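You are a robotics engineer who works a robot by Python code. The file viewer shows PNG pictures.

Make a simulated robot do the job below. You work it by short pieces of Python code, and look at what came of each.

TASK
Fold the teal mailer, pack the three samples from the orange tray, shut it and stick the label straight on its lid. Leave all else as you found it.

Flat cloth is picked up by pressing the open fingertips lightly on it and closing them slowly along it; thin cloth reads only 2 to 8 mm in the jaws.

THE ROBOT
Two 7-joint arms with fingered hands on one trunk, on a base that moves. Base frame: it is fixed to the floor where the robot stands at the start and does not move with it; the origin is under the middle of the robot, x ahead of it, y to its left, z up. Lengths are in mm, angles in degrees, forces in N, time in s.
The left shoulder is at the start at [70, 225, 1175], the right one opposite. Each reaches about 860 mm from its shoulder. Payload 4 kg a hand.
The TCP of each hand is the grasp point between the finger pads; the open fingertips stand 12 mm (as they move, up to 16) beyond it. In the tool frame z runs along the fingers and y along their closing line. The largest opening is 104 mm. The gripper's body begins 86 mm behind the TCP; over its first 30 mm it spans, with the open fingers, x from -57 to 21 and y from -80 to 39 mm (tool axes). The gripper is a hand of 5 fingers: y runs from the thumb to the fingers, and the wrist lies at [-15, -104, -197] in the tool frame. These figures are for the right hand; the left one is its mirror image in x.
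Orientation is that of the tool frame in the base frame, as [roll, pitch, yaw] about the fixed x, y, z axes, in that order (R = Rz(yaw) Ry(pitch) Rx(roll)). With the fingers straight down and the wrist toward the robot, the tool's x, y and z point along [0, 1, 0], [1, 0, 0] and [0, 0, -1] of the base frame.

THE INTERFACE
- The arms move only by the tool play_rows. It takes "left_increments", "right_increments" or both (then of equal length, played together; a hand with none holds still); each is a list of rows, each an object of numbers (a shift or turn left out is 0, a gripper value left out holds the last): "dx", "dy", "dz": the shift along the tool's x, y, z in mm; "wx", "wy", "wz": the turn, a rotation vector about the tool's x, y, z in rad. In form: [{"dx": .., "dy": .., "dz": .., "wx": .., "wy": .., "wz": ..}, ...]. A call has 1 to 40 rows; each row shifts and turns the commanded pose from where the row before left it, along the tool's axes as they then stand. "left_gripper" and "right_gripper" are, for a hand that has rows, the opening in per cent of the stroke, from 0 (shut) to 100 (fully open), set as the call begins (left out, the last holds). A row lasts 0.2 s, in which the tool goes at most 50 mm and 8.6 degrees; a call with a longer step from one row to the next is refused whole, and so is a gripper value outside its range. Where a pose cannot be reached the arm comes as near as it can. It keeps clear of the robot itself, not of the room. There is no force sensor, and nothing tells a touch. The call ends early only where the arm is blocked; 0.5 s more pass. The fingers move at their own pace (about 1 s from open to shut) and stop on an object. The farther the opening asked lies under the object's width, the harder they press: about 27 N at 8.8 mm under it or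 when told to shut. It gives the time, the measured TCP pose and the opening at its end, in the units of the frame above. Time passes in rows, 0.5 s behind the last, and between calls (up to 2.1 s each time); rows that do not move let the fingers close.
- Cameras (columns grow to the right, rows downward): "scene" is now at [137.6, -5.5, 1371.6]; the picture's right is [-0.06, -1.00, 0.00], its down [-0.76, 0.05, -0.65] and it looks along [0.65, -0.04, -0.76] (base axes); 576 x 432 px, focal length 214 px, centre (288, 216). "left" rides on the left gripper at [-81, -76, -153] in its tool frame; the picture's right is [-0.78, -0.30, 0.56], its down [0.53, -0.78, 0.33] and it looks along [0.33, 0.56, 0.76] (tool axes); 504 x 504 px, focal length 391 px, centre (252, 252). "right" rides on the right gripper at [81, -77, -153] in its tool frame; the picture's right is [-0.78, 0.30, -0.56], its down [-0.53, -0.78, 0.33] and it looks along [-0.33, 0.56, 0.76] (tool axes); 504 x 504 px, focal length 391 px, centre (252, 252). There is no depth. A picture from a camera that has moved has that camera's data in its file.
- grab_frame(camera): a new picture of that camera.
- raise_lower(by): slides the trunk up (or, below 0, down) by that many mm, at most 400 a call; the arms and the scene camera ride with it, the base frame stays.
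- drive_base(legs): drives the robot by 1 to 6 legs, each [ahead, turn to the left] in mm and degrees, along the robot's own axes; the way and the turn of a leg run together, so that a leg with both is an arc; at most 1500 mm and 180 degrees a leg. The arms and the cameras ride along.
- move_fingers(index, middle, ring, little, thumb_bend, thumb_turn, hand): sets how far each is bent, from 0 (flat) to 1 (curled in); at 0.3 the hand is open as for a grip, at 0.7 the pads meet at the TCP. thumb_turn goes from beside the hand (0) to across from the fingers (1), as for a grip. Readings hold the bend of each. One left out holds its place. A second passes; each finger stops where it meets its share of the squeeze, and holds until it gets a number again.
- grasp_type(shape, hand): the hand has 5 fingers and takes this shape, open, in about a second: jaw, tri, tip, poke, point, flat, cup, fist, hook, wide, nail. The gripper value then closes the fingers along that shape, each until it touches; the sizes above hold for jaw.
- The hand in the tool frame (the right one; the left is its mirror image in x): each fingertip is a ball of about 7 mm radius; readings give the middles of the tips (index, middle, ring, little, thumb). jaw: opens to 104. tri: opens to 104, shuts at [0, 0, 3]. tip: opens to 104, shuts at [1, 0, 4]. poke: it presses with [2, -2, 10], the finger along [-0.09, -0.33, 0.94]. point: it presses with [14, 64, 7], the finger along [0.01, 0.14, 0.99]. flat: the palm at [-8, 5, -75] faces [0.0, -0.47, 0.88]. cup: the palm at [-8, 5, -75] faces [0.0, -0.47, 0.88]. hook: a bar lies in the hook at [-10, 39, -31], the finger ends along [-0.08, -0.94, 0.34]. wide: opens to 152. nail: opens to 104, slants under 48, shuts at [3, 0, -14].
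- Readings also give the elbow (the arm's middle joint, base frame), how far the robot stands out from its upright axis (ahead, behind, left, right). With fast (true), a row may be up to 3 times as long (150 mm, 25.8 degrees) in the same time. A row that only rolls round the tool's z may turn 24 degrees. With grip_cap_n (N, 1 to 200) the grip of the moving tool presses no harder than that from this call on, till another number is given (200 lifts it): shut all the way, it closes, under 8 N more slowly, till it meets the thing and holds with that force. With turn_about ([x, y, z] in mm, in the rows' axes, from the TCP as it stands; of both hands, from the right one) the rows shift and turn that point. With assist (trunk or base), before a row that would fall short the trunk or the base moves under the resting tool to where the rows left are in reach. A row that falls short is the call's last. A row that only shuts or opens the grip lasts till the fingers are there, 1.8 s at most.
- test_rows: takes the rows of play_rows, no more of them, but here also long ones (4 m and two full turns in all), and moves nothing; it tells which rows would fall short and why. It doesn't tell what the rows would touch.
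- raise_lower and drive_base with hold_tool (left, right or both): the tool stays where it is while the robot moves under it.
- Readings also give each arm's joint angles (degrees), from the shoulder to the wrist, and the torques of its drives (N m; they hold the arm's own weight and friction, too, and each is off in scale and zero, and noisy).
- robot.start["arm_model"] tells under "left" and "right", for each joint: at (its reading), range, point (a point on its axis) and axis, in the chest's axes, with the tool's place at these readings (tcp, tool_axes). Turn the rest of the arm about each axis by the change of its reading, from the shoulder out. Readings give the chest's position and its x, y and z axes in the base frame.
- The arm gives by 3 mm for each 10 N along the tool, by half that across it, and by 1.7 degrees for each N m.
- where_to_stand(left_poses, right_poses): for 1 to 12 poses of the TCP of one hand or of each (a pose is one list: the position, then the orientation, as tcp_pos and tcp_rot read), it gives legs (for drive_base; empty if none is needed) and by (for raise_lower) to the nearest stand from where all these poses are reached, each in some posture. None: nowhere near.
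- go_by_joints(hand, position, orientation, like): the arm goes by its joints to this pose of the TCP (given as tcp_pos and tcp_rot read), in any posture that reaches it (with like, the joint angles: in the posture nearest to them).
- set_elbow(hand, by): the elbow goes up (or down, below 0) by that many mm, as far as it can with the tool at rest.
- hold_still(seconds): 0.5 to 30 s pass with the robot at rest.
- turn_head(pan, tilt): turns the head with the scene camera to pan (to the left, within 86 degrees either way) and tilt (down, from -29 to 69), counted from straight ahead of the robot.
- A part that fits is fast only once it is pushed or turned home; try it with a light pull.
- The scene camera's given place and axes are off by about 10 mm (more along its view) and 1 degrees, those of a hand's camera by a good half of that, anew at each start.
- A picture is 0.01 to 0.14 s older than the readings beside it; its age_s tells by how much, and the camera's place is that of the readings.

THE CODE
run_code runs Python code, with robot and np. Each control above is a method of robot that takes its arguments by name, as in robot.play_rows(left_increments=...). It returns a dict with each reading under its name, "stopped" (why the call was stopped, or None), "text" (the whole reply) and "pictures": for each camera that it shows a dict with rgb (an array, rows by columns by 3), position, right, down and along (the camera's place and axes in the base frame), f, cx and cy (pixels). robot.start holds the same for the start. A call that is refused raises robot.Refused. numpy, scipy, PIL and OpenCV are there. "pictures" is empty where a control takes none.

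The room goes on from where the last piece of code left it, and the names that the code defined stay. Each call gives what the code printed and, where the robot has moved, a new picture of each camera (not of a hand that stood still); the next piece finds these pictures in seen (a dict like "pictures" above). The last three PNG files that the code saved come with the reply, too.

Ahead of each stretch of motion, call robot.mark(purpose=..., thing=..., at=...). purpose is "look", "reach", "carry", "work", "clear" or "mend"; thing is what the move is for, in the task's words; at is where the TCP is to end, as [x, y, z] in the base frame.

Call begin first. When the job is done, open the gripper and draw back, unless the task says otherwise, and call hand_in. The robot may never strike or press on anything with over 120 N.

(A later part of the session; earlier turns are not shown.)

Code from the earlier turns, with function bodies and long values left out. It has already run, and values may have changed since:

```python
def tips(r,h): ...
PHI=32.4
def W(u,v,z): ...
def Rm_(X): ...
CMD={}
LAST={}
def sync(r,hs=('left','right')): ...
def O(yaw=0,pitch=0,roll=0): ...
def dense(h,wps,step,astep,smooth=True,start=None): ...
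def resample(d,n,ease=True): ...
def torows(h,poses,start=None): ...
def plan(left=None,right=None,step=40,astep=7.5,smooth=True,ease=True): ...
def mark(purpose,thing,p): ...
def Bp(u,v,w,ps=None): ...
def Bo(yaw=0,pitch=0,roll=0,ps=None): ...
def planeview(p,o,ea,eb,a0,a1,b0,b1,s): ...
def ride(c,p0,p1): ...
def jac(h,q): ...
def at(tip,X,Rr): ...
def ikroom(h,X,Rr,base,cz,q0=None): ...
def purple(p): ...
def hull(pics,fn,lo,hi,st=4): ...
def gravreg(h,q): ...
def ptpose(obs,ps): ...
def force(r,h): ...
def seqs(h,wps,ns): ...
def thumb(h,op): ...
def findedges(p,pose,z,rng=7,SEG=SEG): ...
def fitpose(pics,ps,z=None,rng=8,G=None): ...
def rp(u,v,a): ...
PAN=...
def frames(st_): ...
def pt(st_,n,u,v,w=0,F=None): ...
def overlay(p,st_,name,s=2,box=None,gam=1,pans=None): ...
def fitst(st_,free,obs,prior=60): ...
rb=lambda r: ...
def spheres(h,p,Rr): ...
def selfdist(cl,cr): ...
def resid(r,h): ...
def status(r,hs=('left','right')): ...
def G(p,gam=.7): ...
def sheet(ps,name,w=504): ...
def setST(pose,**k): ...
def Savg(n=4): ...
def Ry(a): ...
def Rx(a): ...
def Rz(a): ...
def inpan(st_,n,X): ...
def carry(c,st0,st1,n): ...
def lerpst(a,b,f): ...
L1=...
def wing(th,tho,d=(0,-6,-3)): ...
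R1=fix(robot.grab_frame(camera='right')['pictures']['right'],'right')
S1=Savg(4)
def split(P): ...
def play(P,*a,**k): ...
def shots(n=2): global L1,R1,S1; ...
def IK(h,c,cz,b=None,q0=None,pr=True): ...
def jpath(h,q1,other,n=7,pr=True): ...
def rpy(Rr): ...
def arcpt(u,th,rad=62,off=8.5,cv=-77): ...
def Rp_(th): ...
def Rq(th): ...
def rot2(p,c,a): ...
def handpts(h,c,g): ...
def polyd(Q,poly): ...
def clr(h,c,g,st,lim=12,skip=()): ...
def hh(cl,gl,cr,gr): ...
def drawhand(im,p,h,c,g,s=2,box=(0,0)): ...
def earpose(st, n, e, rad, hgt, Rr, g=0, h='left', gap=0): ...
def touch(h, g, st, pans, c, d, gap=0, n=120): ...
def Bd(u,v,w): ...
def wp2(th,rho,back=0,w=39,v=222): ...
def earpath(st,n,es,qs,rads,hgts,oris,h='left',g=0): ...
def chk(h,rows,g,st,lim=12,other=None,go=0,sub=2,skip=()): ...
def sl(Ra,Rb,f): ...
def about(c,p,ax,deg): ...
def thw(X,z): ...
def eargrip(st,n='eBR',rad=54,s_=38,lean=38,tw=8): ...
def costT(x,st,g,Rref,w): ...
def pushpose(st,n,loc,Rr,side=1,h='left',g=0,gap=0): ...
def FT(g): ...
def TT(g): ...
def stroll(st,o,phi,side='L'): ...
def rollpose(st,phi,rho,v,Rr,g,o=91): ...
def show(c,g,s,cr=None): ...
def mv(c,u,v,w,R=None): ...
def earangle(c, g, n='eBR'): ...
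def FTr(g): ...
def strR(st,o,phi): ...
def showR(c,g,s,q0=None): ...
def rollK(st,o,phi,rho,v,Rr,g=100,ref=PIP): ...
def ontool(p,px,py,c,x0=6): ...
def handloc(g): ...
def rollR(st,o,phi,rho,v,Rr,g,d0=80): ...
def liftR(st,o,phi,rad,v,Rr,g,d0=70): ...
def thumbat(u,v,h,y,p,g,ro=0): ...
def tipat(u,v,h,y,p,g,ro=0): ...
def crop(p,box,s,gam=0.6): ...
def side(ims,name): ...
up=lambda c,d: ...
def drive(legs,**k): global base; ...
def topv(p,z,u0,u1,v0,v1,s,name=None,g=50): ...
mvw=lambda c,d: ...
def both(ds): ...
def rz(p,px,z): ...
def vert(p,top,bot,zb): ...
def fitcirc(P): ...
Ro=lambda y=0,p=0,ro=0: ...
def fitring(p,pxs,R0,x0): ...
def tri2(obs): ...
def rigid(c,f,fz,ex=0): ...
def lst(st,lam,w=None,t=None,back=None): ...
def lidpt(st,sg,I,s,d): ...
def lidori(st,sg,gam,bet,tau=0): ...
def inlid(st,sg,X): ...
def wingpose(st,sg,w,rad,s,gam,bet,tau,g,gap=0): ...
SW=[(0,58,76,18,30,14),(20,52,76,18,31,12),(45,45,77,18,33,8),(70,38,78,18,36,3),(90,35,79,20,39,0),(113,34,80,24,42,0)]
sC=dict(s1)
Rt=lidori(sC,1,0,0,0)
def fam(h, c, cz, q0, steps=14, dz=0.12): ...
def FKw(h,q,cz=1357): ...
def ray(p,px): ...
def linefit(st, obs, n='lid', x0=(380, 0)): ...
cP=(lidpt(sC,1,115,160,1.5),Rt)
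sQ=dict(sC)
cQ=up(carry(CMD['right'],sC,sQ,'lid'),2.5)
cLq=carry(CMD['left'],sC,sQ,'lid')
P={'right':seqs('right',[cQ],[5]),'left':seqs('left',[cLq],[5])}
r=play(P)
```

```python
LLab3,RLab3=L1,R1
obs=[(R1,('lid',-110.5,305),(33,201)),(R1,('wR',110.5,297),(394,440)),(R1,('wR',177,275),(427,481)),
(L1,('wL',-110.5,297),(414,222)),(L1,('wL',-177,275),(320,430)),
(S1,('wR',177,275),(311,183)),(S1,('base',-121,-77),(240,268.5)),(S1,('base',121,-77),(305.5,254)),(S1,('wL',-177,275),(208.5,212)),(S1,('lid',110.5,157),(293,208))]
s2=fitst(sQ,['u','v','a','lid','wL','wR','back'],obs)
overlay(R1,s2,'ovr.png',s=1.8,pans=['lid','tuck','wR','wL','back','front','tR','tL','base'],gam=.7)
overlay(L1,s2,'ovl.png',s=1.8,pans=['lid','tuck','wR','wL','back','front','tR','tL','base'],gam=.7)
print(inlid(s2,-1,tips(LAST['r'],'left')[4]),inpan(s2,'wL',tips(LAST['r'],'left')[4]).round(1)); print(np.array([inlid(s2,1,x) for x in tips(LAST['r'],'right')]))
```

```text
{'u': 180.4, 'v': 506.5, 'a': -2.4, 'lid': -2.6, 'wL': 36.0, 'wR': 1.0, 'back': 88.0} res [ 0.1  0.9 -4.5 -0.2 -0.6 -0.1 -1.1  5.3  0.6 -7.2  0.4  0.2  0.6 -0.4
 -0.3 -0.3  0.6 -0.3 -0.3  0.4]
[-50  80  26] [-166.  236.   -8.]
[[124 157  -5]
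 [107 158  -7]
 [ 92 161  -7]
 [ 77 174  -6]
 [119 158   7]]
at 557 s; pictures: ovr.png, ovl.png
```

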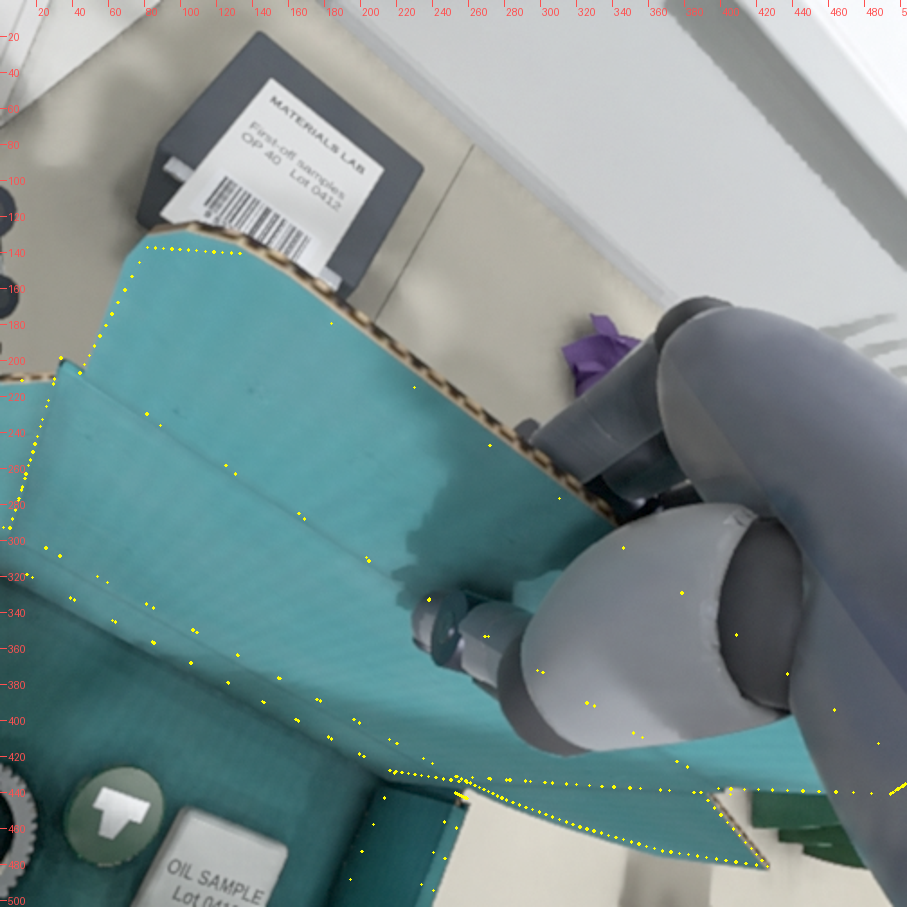

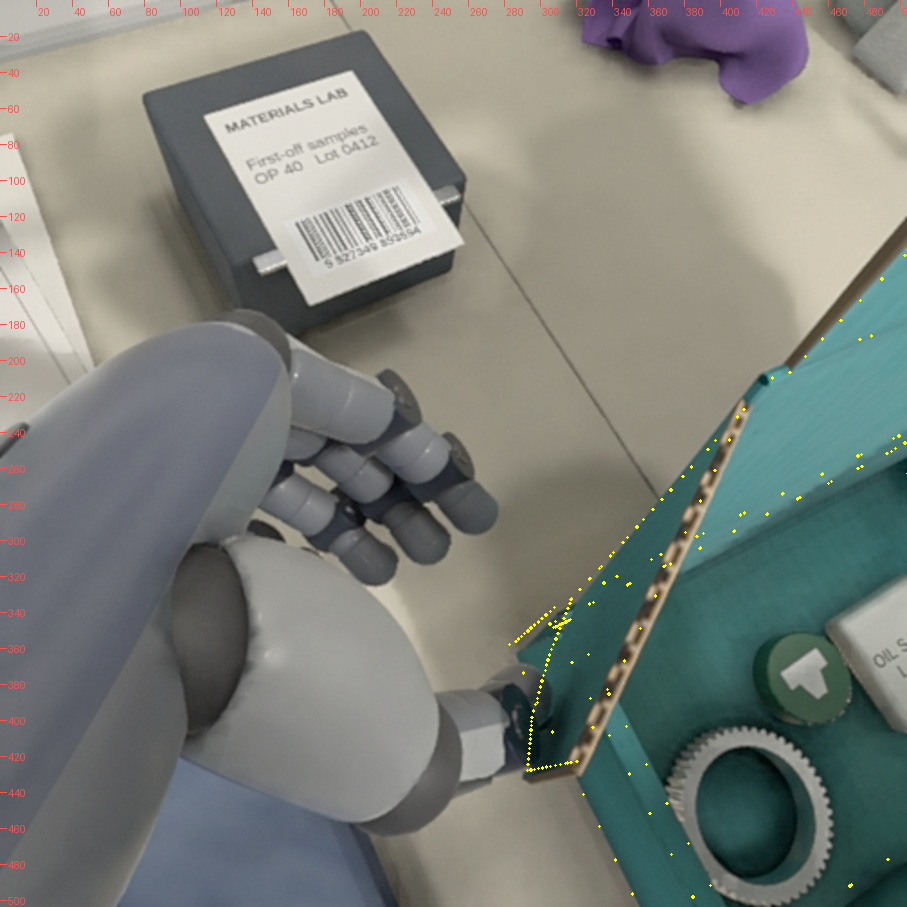

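```python
pose=np.array([*W(s2['u'],s2['v'],0)[:2],s2['a']+PHI])
def swp(w):
    A=np.array(SW,float); return [w]+[np.interp(w,A[:,0],A[:,k]) for k in range(1,6)]
Sdir=frames(s2)['lid'][0][:,1]
cH=mvw(CMD['right'],-Sdir*9)
ws=[45,57,69,81,93,105]
rowsL=[wingpose(s2,-1,*swp(w),34) for w in ws]
for w,c_ in zip(ws,rowsL): print(w,Rm_(c_[0]).round(),clr('left',c_,34,{**s2,'wL':w},8),hh(c_,34,cH,3))
mark('work','lid of the teal mailer, held down',cH[0])
r=play({'right':seqs('right',[cH],[2])})
```

```text
45 [ 41. 598. 937.] {'wL': (-1, 'thT')} (60, 'cam', 'cam')
57 [ 49. 594. 939.] {'wL': (-1, 'thT')} (55, 'cam', 'cam')
69 [ 57. 591. 940.] {'lid': (4, 'idxT'), 'wL': (-1, 'thT')} (51, 'cam', 'cam')
81 [ 65. 588. 942.] {'lid': (1, 'idxT'), 'wL': (-1, 'thT')} (49, 'cam', 'cam')
93 [ 72. 587. 943.] {'lid': (0, 'idxT'), 'wL': (-1, 'thT')} (48, 'cam', 'cam')
105 [ 81. 586. 943.] {'lid': (-1, 'idxT'), 'wL': (-1, 'thT')} (48, 'cam', 'cam')
t 557.7 stopped None chest z 1360.5 tilt [-0.0005 -0.0004]
  right room [ 174.2  600.8 1016.5] err [-1.5  1.5  3.7] aerr [ 0.  -0.  -0.2] F [0.6 1.  6. ] open 0.2 elbow [ 453  416 1358] q [91, 13, -116, 88, 56, -59, 89]
at 558 s; pictures: scene, right
```

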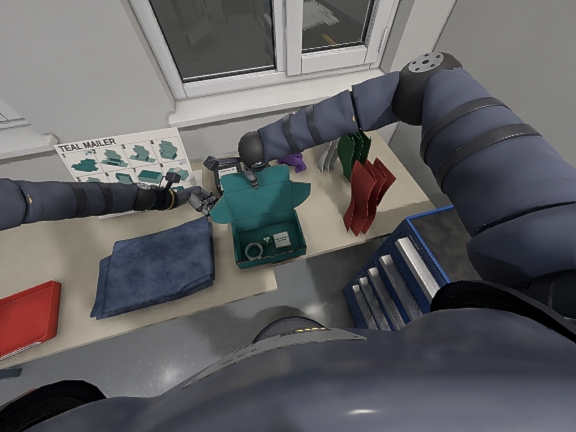

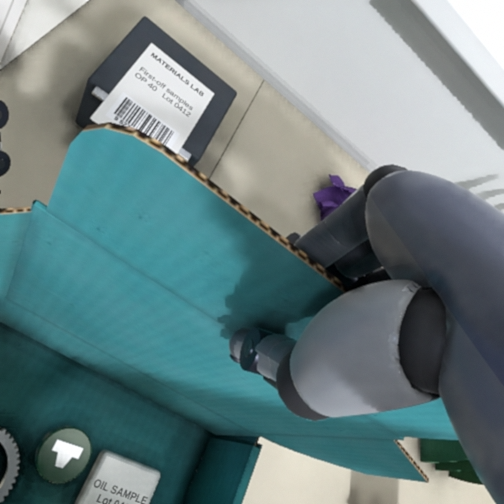

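```python
cH2=mvw(cH,-Sdir*5)
L_=[CMD['left']]+seqs('left',[rowsL],[8])
R_=[cH2]*len(L_)
mark('work','left lid wing of the teal mailer',rowsL[-1][0])
r=play({'left':L_,'right':R_})
shots()
s3=dict(s2); s3['wL']=105
overlay(L1,s3,'ovl.png',s=1.8,pans=['lid','tuck','wR','wL','back','front','tR','tL','base'],gam=.7)
overlay(S1,s3,'ov.png',s=5,box=(170,120,370,280),pans=['lid','tuck','wR','wL','back','front','tR','tL'])
```

```text
t 560.0 stopped None chest z 1360.4 tilt [-0.0009 -0.0004]
  left room [ 83.2 585.6 944.4] err [ 2.6 -0.9  0.9] aerr [ 0.4  0.1 -0. ] F [-2.   0.4 -1.8] open 35.1 elbow [-242  382 1286] q [76, 37, -120, 76, -8, 18, 140]
  right room [ 174.7  603.6 1015.7] err [-0.9  4.8  7.9] aerr [ 0.3  0.  -0.3] F [ 2.4  0.8 14.5] open 0.2 elbow [ 448  411 1355] q [90, 13, -116, 88, 56, -59, 89]
at 560 s; pictures: scene, left, ovl.png, ov.png
```

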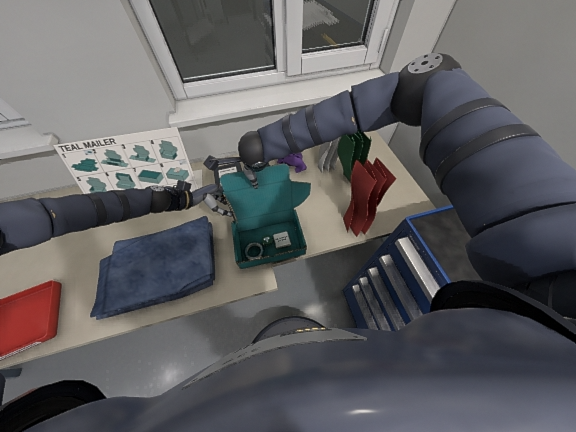

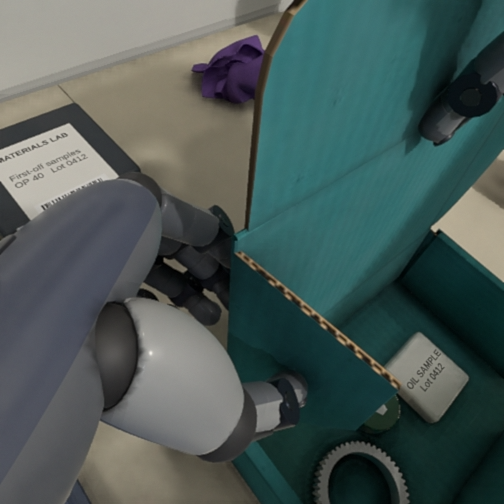

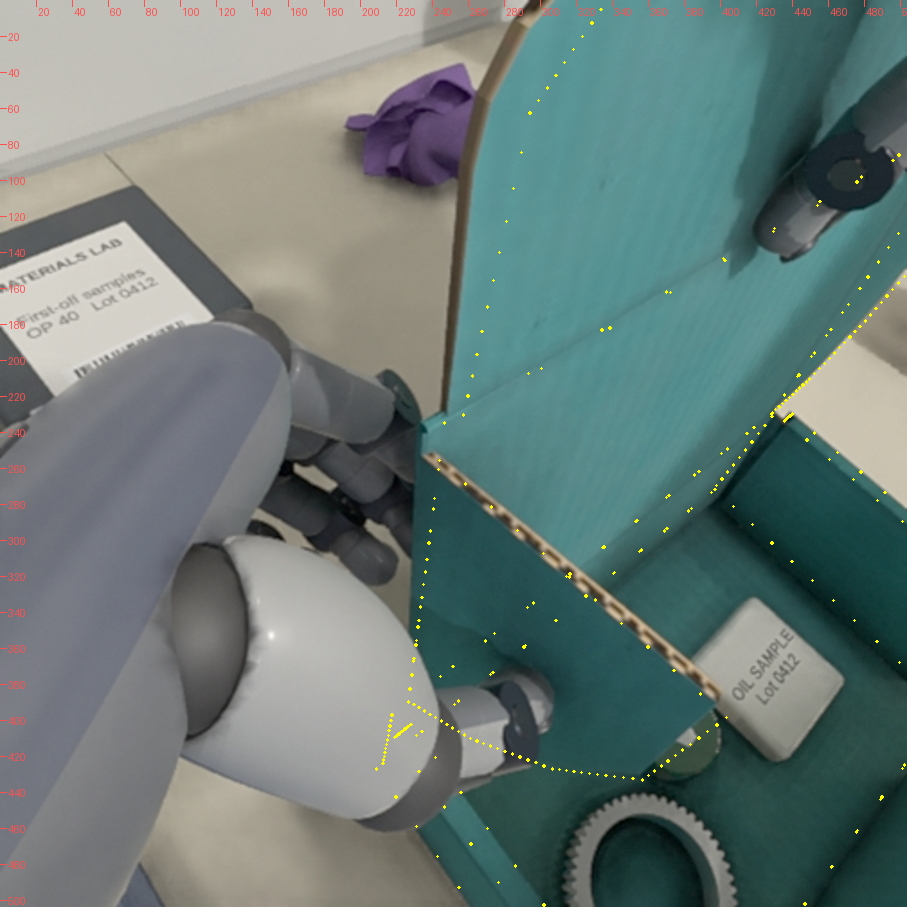

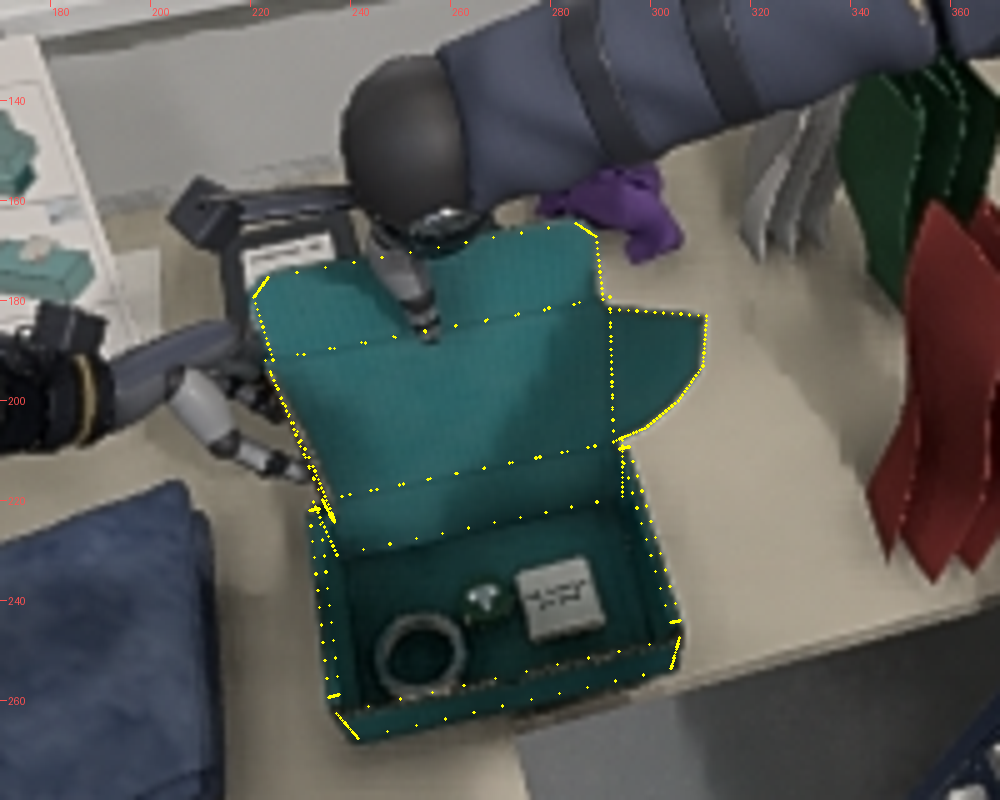

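```python
r=LAST['r']; cz=1360
s3=dict(s2); s3['wL']=50
Rt=lidori(s3,1,0,0,0)
# left
qL=np.array(r['left_joint angles']); cPreL=(lidpt(s3,-1,-30,180,1),Rt); cPL=(lidpt(s3,-1,117,160,1),Rt)
qTL=IK('left',cPreL,cz,q0=[95,35,-120,105,54,-58,90])
oL=lambda f:FKw('left',qL*(1-f)+qTL*f,cz)[1]
b1=wingpose(s2,-1,*swp(75),34); b2=wingpose(s2,-1,*swp(45),34,gap=4)
wl=[(b1[0]+[0,0,4],oL(0)),(b2[0]+[0,0,18],oL(.05)),(lidpt(s3,-1,-38,128,-22),oL(.2)),(lidpt(s3,-1,-48,168,-16),oL(.45)),(lidpt(s3,-1,-48,183,-4),oL(.75)),cPreL]
# right
qRr=np.array(r['right_joint angles']); cW0=wingpose(s3,1,*swp(0),34,gap=3)
qW=IK('right',cW0,cz,q0=[86,32,-136,68,-5,27,149]); cPreR=(lidpt(s3,1,-30,180,1),Rt); qPre=IK('right',cPreR,cz,q0=[101,35,-125,107,54,-56,92])
oR=lambda f:FKw('right',qPre*(1-f)+qW*f,cz)[1]
wr=[(lidpt(s3,1,85,170,0),Rt),cPreR,(lidpt(s3,1,-48,183,-6),oR(.2)),(lidpt(s3,1,-48,184,-28),oR(.4)),(lidpt(s3,1,-36,170,-54),oR(.6)),(lidpt(s3,1,-24,128,-58),oR(.82)),(cW0[0]+Bd(0,14,10),oR(.97)),cW0]
PL=plan(left=wl+[(lidpt(s3,-1,85,168,1),Rt),cPL],step=35,astep=8); PR=plan(right=wr,step=35,astep=8)
chk('left',PL['left'],36,s3,14); chk('right',PR['right'],36,s3,14)
for h,P_ in (('left',PL),('right',PR)):
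    t=robot.test_rows(**{h+'_increments':torows(h,split(P_)[h])}); print(t['text'][:300])
```

```text
left [87, 38, -107, 103, 50, -63, 80] e 0.0 elbow [-242  393 1341] wrist [  25  518 1244]
right [82, 29, -131, 56, -14, 35, 158] e 0.0 elbow [ 544  375 1304] wrist [ 486  607 1106]
right [89, 39, -110, 103, 51, -60, 79] e 0.0 elbow [ 585  353 1350] wrist [ 336  505 1244]
0 [-117   79  165] {'lid': (1, 'idxT'), 'wL': (-12, 'th1')}  wrist [-104  566 1088]
1 [-140   90  176] {'lid': (8, 'idxT'), 'wL': (-8, 'thT')}  wrist [-126  564 1097]
2 [-148  105  197] {'wL': (10, 'thT')}  wrist [-126  552 1116]
3 [-152  111  219] {}  wrist [-116  534 1140]
4 [-157  109  239] {}  wrist [-101  511 1164]
5 [-158  105  251] {}  wrist [ -80  501 1189]
6 [-158  101  257] {}  wrist [ -54  495 1209]
7 [-154   97  260] {}  wrist [ -28  498 1225]
8 [-147   95  259] {}  wrist [   0  508 1237]
9 [-133   93  258] {}  wrist [  33  518 1243]
10 [-104   93  255] {}  wrist [  61  517 1240]
11 [-72  93 251] {}  wrist [  94  515 1237]
12 [-40  92 248] {}  wrist [ 126  513 1233]
13 [ -8  92 242] {}  wrist [ 158  511 1228]
14 [  7  92 239] {'tuck': (12, 'palm')}  wrist [ 172  511 1224]
0 [  4  93 235] {'tuck': (6, 'palm')}  wrist [ 203  513 1222]
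1 [ 35  93 248] {}  wrist [ 230  510 1233]
2 [ 67  93 252] {}  wrist [ 263  508 1238]
3 [101  93 255] {}  wrist [ 297  507 1241]
4 [131  94 258] {}  wrist [ 326  506 1243]
5 [147  96 259] {}  wrist [ 358  493 1237]
6 [155 100 260] {}  wrist [ 382  479 1224]
7 [158 109 261] {}  wrist [ 408  477 1210]
8 [157 123 258] {}  wrist [ 430  485 1191]
9 [150 139 248] {}  wrist [ 451  515 1175]
10 [143 147 230] {}  wrist [ 461  544 1159]
11 [139 147 208] {}  wrist [ 468  571 1142]
12 [147 143 183] {}  wrist [ 477  593 1128]
13 [160 131 159] {'wR': (9, 'thT')}  wrist [ 486  608 1112]
14 [163 123 149] {'wR': (2, 'thT')}  wrist [ 486  608 1105]
left hand would fall short: row 13, 14, 15 (row 13: the arm would meet the other arm; short by 18.0 mm and 0.0 degrees; the last pose is in reach with the trunk moved by -200.0 mm; with assist the robot looks for a place from which the rows are in reach)
left fingertips at the last pose, as now bent
every row is in reach
right fingertips at the last pose, as now bent (base frame): [[709.0, 47.0, 928.0], [717.0, 37.0, 920.0], [727.0, 25.0, 913.0], [741.0, 10.0, 914.0], [705.0, 35.0, 930.0]]
at 560 s; pictures: scene
```

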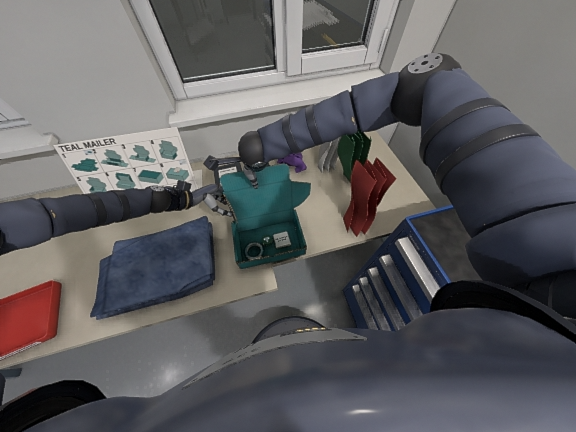

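```python
cU=mvw(CMD['right'],Sdir*12)
Lr=PL['left']; 
sv=CMD['right']; CMD['right']=cU; PR=plan(right=wr,step=35,astep=8); CMD['right']=sv
Rr_=[cH2,mvw(cH2,Sdir*6),cU]+[cU]+PR['right']
Lr=Lr+[Lr[-1]]*(len(Rr_)-len(Lr))
print(len(Lr),[hh(a,36,b,34)[0] for a,b in zip(Lr,Rr_)])
Ps=split({'left':Lr,'right':Rr_})
t=robot.test_rows(left_increments=torows('left',Ps['left']),right_increments=torows('right',Ps['right'])); print(t['text'][:400])
```

```text
19 [56, 74, 70, 53, 51, 61, 69, 78, 81, 80, 75, 66, 53, 39, 38, 53, 74, 92, 95]
every row is in reach
left fingertips at the last pose, as now bent (base frame): [[632.0, 164.0, 1014.0], [624.0, 179.0, 1014.0], [617.0, 193.0, 1018.0], [613.0, 208.0, 1030.0], [586.0, 144.0, 1019.0]]
right fingertips at the last pose, as now bent (base frame): [[709.0, 47.0, 928.0], [717.0, 37.0, 921.0], [727.0, 25.0, 913.0], [741.0, 10.0, 914.0], [705.0, 35.0, 931.0]]
at 560 s; pictures: scene
```

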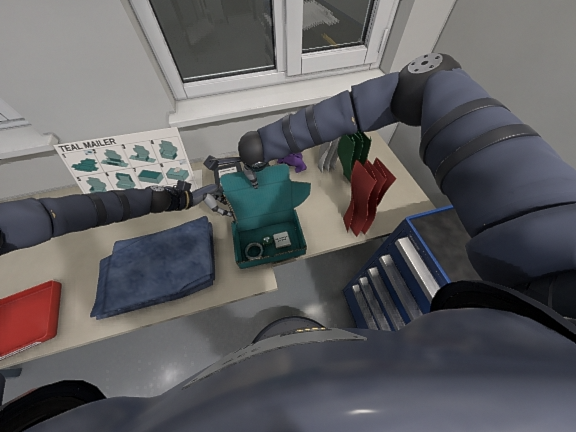

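```python
mark('reach','tuck flap of the teal mailer (left hand), right lid wing (right hand)',cPL[0])
r=play({'left':Lr[:3],'right':Rr_[:3]},quiet=True)
r=play({'left':Lr[3:10],'right':[Rr_[3],Rr_[3]]+Rr_[4:9]},lg=40,rg=34)
shots()
overlay(L1,s3,'ovl.png',s=1.8,pans=['lid','tuck','wR','wL','back','front','tR','tL','base'],gam=.7)
overlay(S1,s3,'ov.png',s=5,box=(170,120,370,280),pans=['lid','tuck','wR','wL','back','front','tR','tL'])
```

```text
t 564.4 stopped None chest z 1359.5 tilt [-0.0001  0.0004]
  left room [  58.1  604.7 1040. ] err [ 6.1 -0.7  1.3] aerr [0.1 0.2 0.2] F [-0.1  1.4 -0.7] open 39.3 elbow [-156  411 1458] q [112, 21, -142, 102, 59, -41, 101]
  right room [ 319.9  595.4 1038.4] err [ 2.5  0.7 -0.5] aerr [-0.1 -0.2 -0.2] F [-0.4  0.6 -0.4] open 37.1 elbow [ 567  365 1384] q [97, 35, -120, 102, 54, -55, 85]
at 564 s; pictures: scene, right, left, ovl.png, ov.png
```

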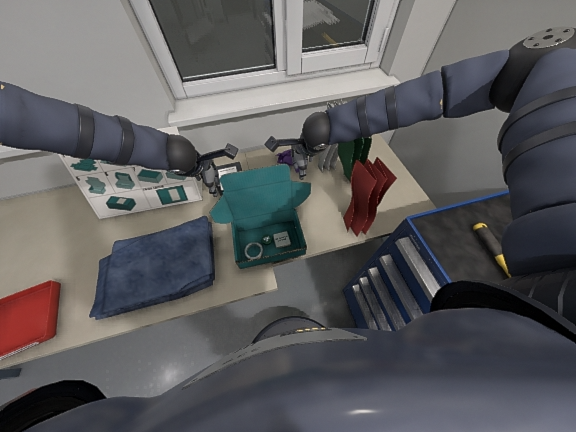

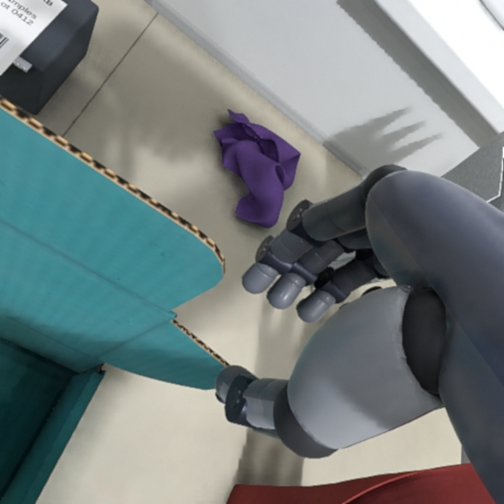

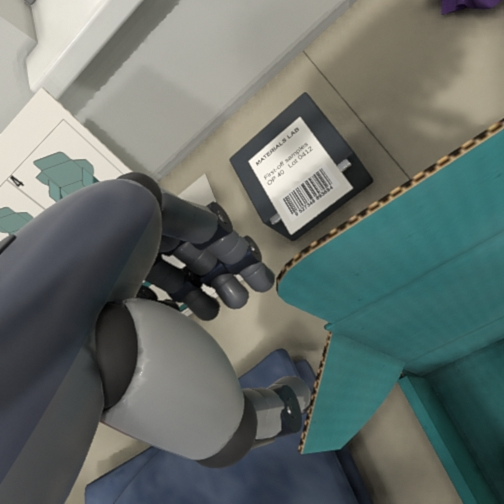

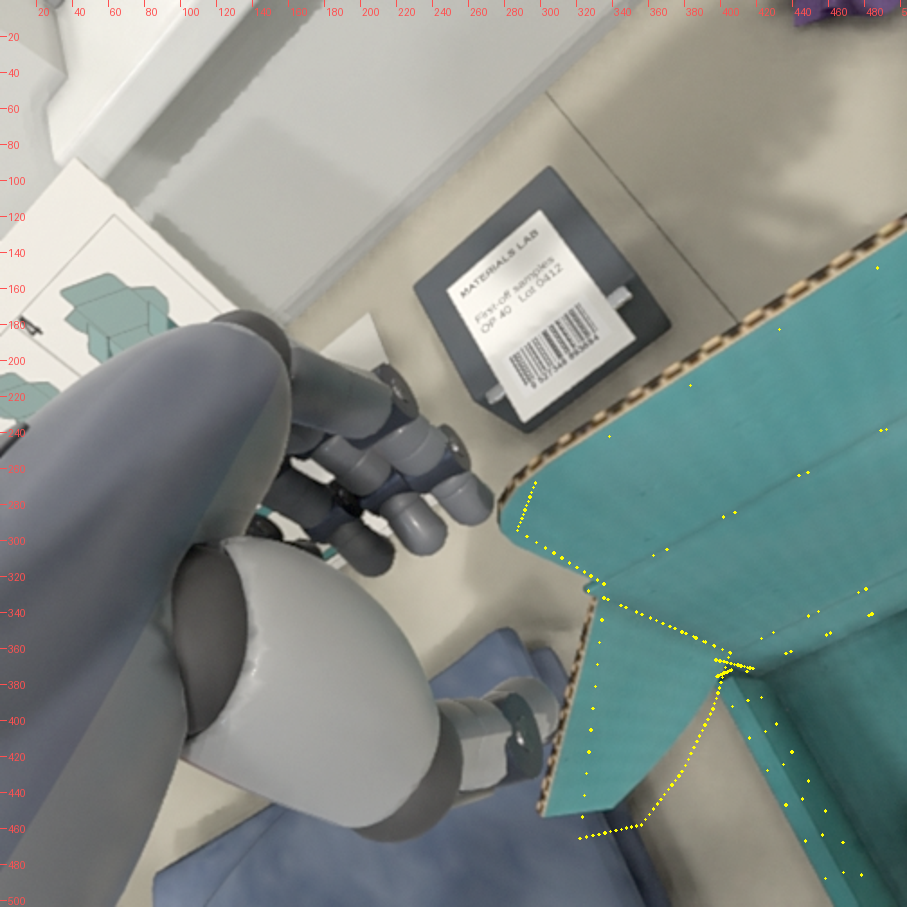

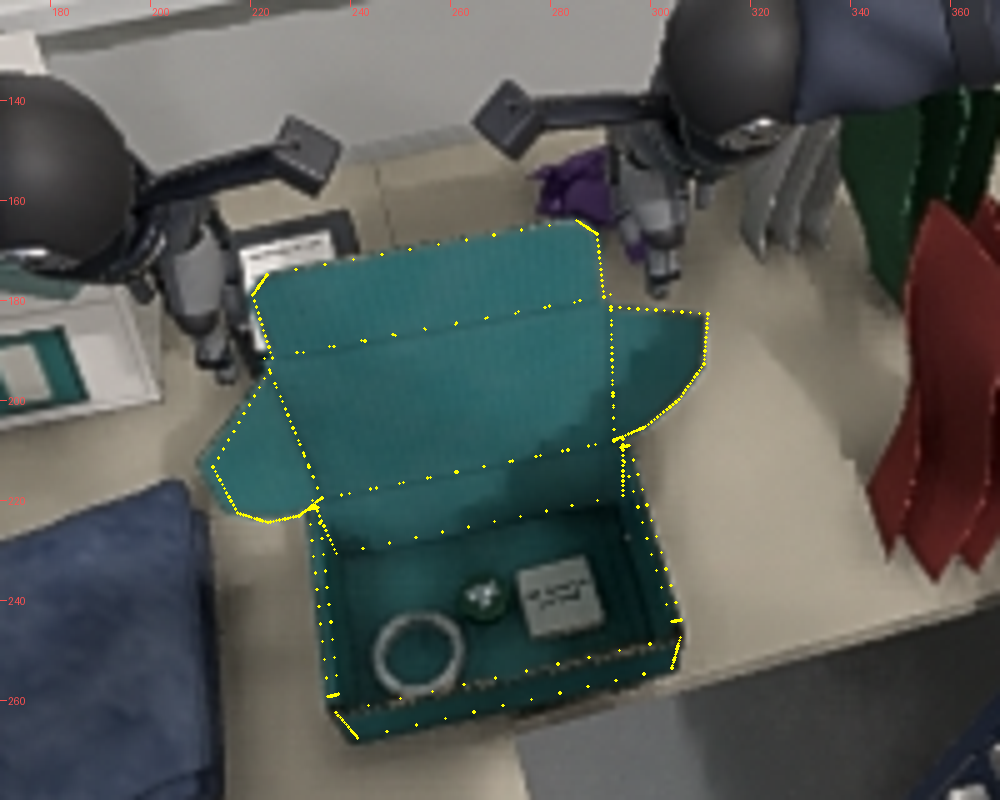

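```python
LLab4,RCl=L1,R1
sync(LAST['r']); s3['wL']=40
PL=plan(left=[(lidpt(s3,-1,10,177,0),Rt),(lidpt(s3,-1,85,168,0),Rt),(lidpt(s3,-1,117,161,0),Rt)],step=22); PR=plan(right=wr[2:],step=35,astep=8)
Lr=[CMD['left']]+PL['left']; Rr_=PR['right']; n=max(len(Lr),len(Rr_)); Lr+=[Lr[-1]]*(n-len(Lr)); Rr_+=[Rr_[-1]]*(n-len(Rr_))
print(n,[hh(a,40,b,34)[0] for a,b in zip(Lr,Rr_)]); chk('right',Rr_,34,s3,14)
Ps=split({'left':Lr,'right':Rr_})
t=robot.test_rows(left_increments=torows('left',Ps['left']),right_increments=torows('right',Ps['right'])); print(t['text'][:200])
assert 'short' not in t['text']
r=play(Ps)
shots()
overlay(R1,s3,'ovr.png',s=1.8,pans=['lid','tuck','wR','wL','back','front','tR','tL','base'],gam=.7)
print(inpan(s3,'wR',tips(r,'right')[4]).round(1))
```

```text
11 [57, 73, 77, 80, 78, 75, 66, 63, 75, 92, 95]
0 [140  96 258] {}  wrist [ 343  501 1240]
1 [150  98 260] {}  wrist [ 369  486 1230]
2 [157 103 260] {}  wrist [ 392  476 1218]
3 [158 114 260] {}  wrist [ 417  480 1204]
4 [155 128 256] {}  wrist [ 438  495 1187]
5 [148 142 244] {}  wrist [ 455  522 1168]
6 [141 147 226] {}  wrist [ 462  550 1156]
7 [139 147 204] {}  wrist [ 469  575 1140]
8 [148 142 181] {}  wrist [ 478  595 1126]
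9 [160 131 158] {'wR': (10, 'th2')}  wrist [ 486  608 1112]
10 [163 123 149] {'wR': (3, 'thT')}  wrist [ 486  608 1105]
every row is in reach
left fingertips at the last pose, as now bent (base frame): [[633.0, 171.0, 1014.0], [624.0, 186.0, 1014.0], [618.0, 200.0, 1017.0], [613.0, 215.0, 1029.0], [581.0, 149.0, 1019.0
t 567.8 stopped None chest z 1360.8 tilt [0.0002 0.    ]
  left room [ 186.2  599.8 1018.9] err [-4.6  1.  -1.5] aerr [-0.1  0.  -0.1] F [-0.6  0.3  1. ] open 39.3 elbow [-102  441 1362] q [92, 11, -118, 89, 56, -60, 94]
  right room [343.  622.  930.9] err [-5.1 -0.4  0.6] aerr [ 0.   0.2 -0.2] F [-1.   0.7 -0.7] open 37.1 elbow [ 520  389 1325] q [86, 24, -146, 56, 9, 34, 146]
[164.6 234.5 -12.8]
at 568 s; pictures: scene, right, left, ovr.png
```

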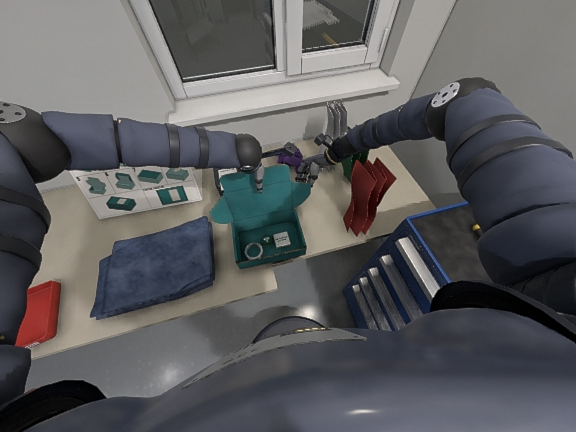

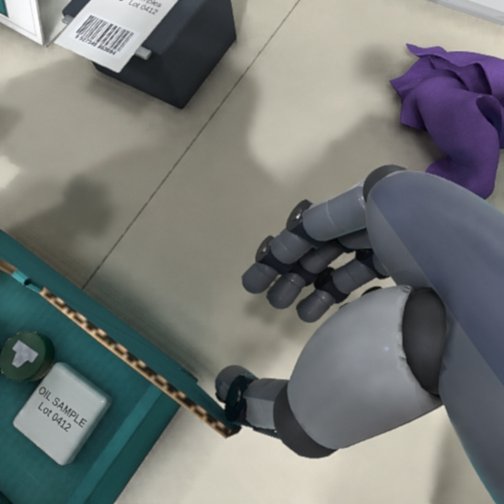

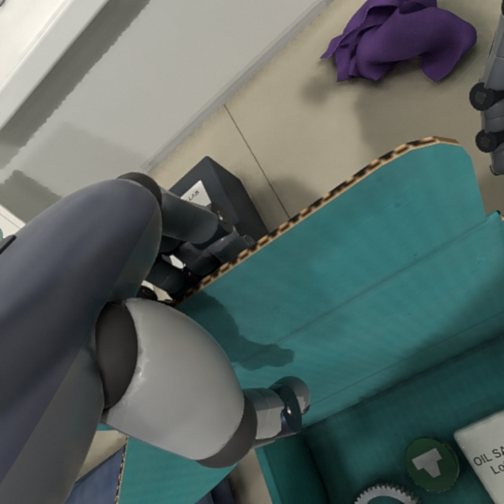

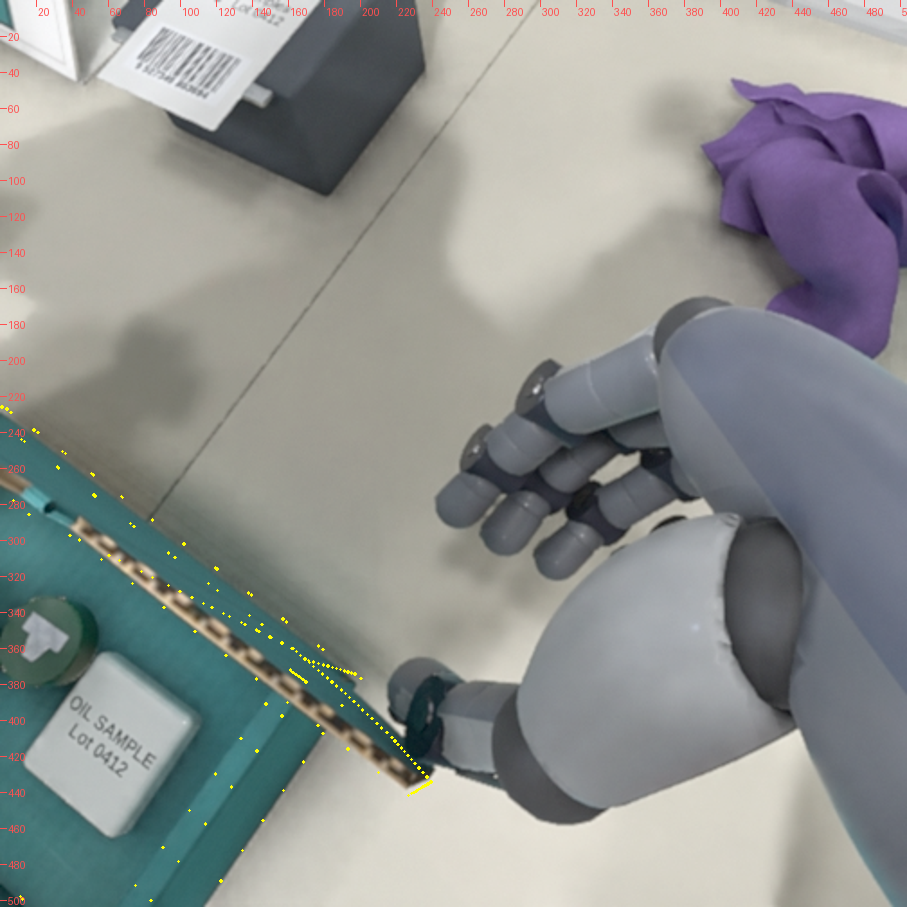

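```python
g=robot.grab_frame(camera='scene'); print([k for k in g.keys()][:12])
r=play({'left':[CMD['left']]},lg=0,quiet=True)
status(r); print(np.array([inlid(s3,-1,x) for x in tips(r,'left')]))
Sdir=frames(s3)['lid'][0][:,1]
cHL=mvw(CMD['left'],-Sdir*10)
mark('work','lid of the teal mailer, held down',cHL[0])
r=play({'left':seqs('left',[cHL],[2])}); status(r)
```

```text
['stopped', 'text', 'taken', 'pictures']
t 570.1 stopped None chest z 1360.8 tilt [0.0003 0.0002]
  left room [ 185.2  601.6 1017.9] err [-5.6  2.8 -2.5] aerr [ 0.   0.1 -0.4] F [-0.7  0.7 -0.9] open 0.2 elbow [-102  441 1362] q [92, 11, -118, 89, 56, -60, 94]
  right room [342.8 622.3 930.8] err [-5.2 -0.1  0.5] aerr [ 0.   0.2 -0.2] F [-0.9  1.  -0.8] open 35.9 elbow [ 520  389 1325] q [86, 24, -146, 56, 9, 34, 146]
[[118 154  -5]
 [104 155  -4]
 [ 83 158  -5]
 [ 69 171  -5]
 [113 156   6]]
t 571.0 stopped None chest z 1360.6 tilt [-0.0015 -0.0003]
  left room [ 186.9  600.4 1017.2] err [-3.8  2.4  6.7] aerr [ 0.4 -0.1 -0.4] F [-2.5  1.9 15.1] open 0.2 elbow [ -99  438 1362] q [92, 11, -118, 88, 56, -60, 94]
t 571.0 stopped None chest z 1360.6 tilt [-0.0015 -0.0003]
  left room [ 186.9  600.4 1017.2] err [-3.8  2.4  6.7] aerr [ 0.4 -0.1 -0.4] F [-2.5  1.9 15.1] open 0.2 elbow [ -99  438 1362] q [92, 11, -118, 88, 56, -60, 94]
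  right room [341.7 620.5 932. ] err [-6.3 -1.9  1.7] aerr [ 0.2  0.2 -0.2] F [-0.7  0.9 -0.3] open 35.9 elbow [ 520  389 1325] q [86, 24, -146, 56, 9, 34, 146]
at 571 s; pictures: scene, left
```

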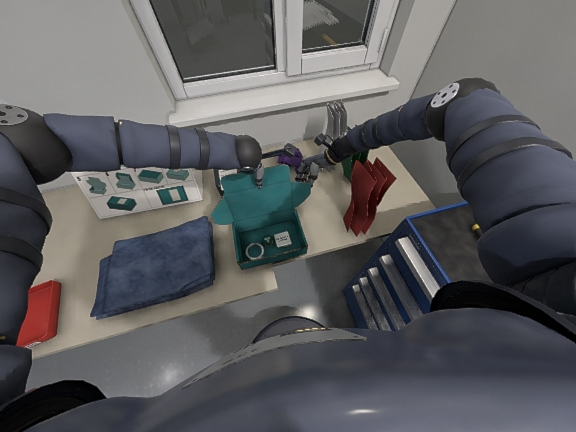

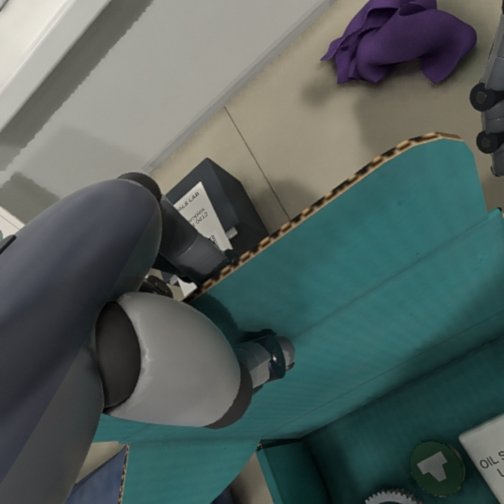

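```python
CMD['right']=(CMD['right'][0]+W(-5.2,0,0.5),CMD['right'][1]); CMD['left']=(CMD['left'][0]+W(-5,1,0),CMD['left'][1])
ws=[0,5,11,19,29,40,50]
rowsR=[wingpose(s3,1,*swp(w),35) for w in ws]
mark('work','right lid wing of the teal mailer',wingpose(s3,1,*swp(113),35)[0])
r=play({'right':rowsR}); status(r,['left'])
shots(); s4=dict(s3); s4['wR']=50
overlay(R1,s4,'ovr.png',s=1.8,pans=['lid','tuck','wR','wL','back','front','tR','tL','base'],gam=.7)
overlay(S1,s4,'ov.png',s=5,box=(170,120,370,280),pans=['lid','tuck','wR','wL','back','front','tR','tL'])
```

```text
t 572.9 stopped None chest z 1359.7 tilt [-0.0013 -0.0004]
  right room [324.6 584.7 938.1] err [ 1.2 -0.2  0.6] aerr [ 0.   0.2 -0.1] F [ 1.6  1.4 -0.7] open 35.8 elbow [ 573  357 1327] q [86, 35, -136, 75, -1, 19, 144]
t 572.9 stopped None chest z 1359.7 tilt [-0.0013 -0.0004]
  left room [ 186.7  600.5 1017. ] err [1.  1.5 6.5] aerr [ 0.4 -0.1 -0.4] F [-4.1  0.2 15.5] open 0.2 elbow [-103  440 1360] q [92, 11, -117, 89, 56, -60, 94]
at 573 s; pictures: scene, right, ovr.png, ov.png
```

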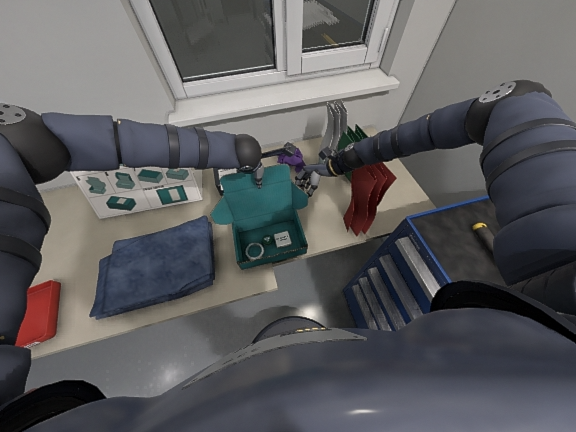

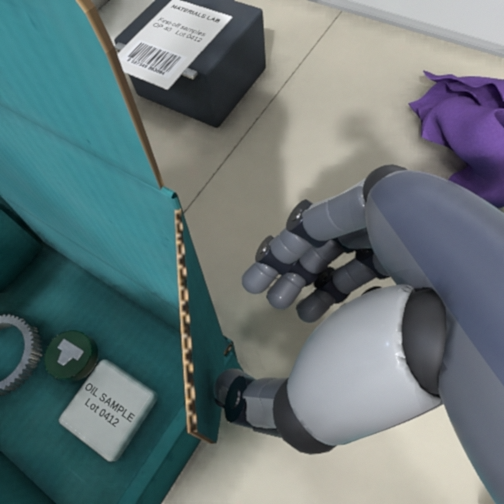

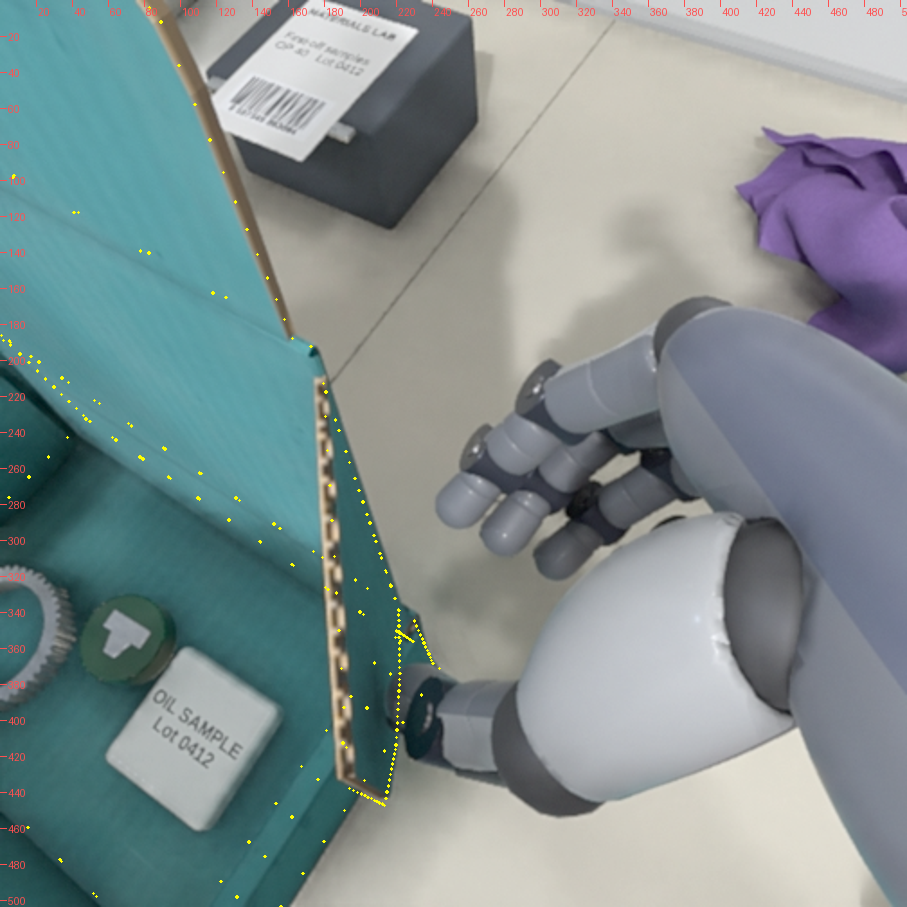

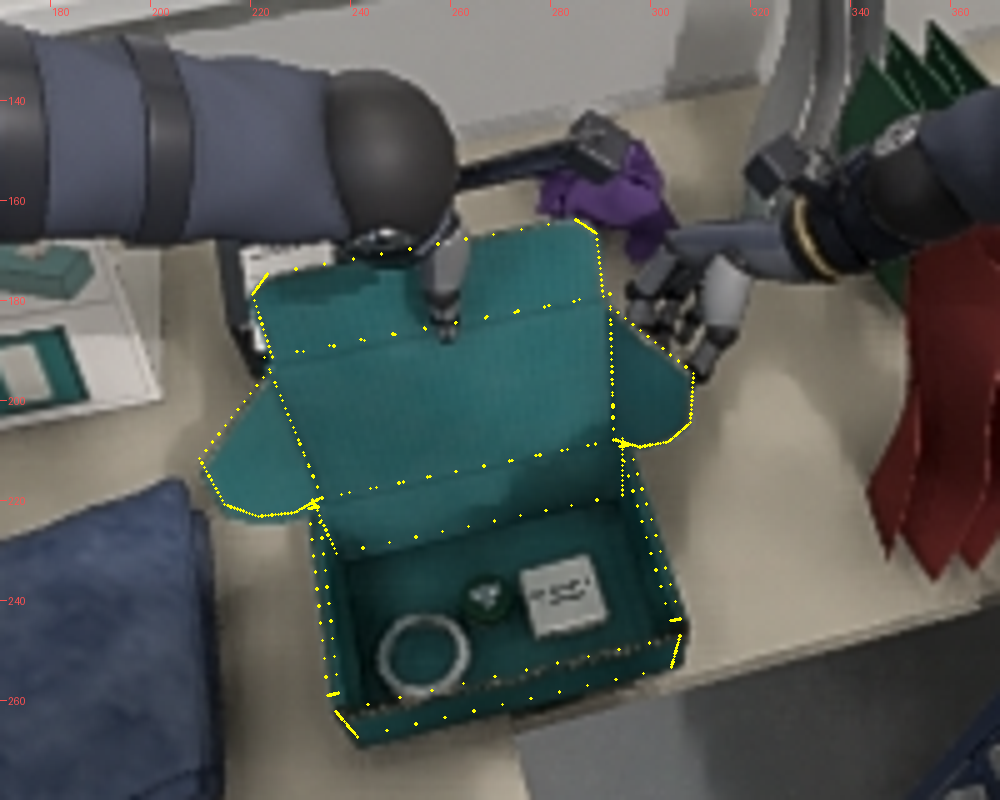

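```python
ws=[60,71,82,93,103,110,113]
rowsR=[wingpose(s3,1,*swp(w),35) for w in ws]
print([hh(CMD['left'],3,c_,35) for c_ in rowsR])
r=play({'right':rowsR}); status(r,['left'])
shots(); s4=dict(s3); s4['wR']=113
overlay(R1,s4,'ovr.png',s=1.8,pans=['lid','tuck','wR','wL','back','front','tR','tL','base'],gam=.7)
overlay(S1,s4,'ov.png',s=5,box=(170,120,370,280),pans=['lid','tuck','wR','wL','back','front','tR','tL'])
print(np.array([inlid(s3,1,x) for x in tips(r,'right')]))
```

```text
[(55, 'cam', 'cam'), (52, 'cam', 'cam'), (51, 'cam', 'cam'), (50, 'cam', 'cam'), (49, 'cam', 'cam'), (49, 'cam', 'cam'), (48, 'cam', 'cam')]
t 574.9 stopped None chest z 1359.7 tilt [-0.0012 -0.0004]
  right room [281.6 578.1 943.5] err [ 0.6 -1.  -0.2] aerr [ 0.   0.2 -0. ] F [ 1.4 -0.1 -1.2] open 36.1 elbow [ 575  347 1287] q [77, 37, -123, 73, 0, 23, 134]
t 574.9 stopped None chest z 1359.7 tilt [-0.0012 -0.0004]
  left room [ 186.9  600.6 1016.7] err [1.2 1.6 6.2] aerr [ 0.4 -0.2 -0.5] F [-3.4  1.5 14. ] open 0.2 elbow [-103  440 1360] q [92, 11, -117, 89, 56, -60, 94]
[[ 29  84 -10]
 [ 18  73 -15]
 [  4  65 -20]
 [-13  63 -31]
 [  4  81  36]]
at 575 s; pictures: scene, right, ovr.png, ov.png
```

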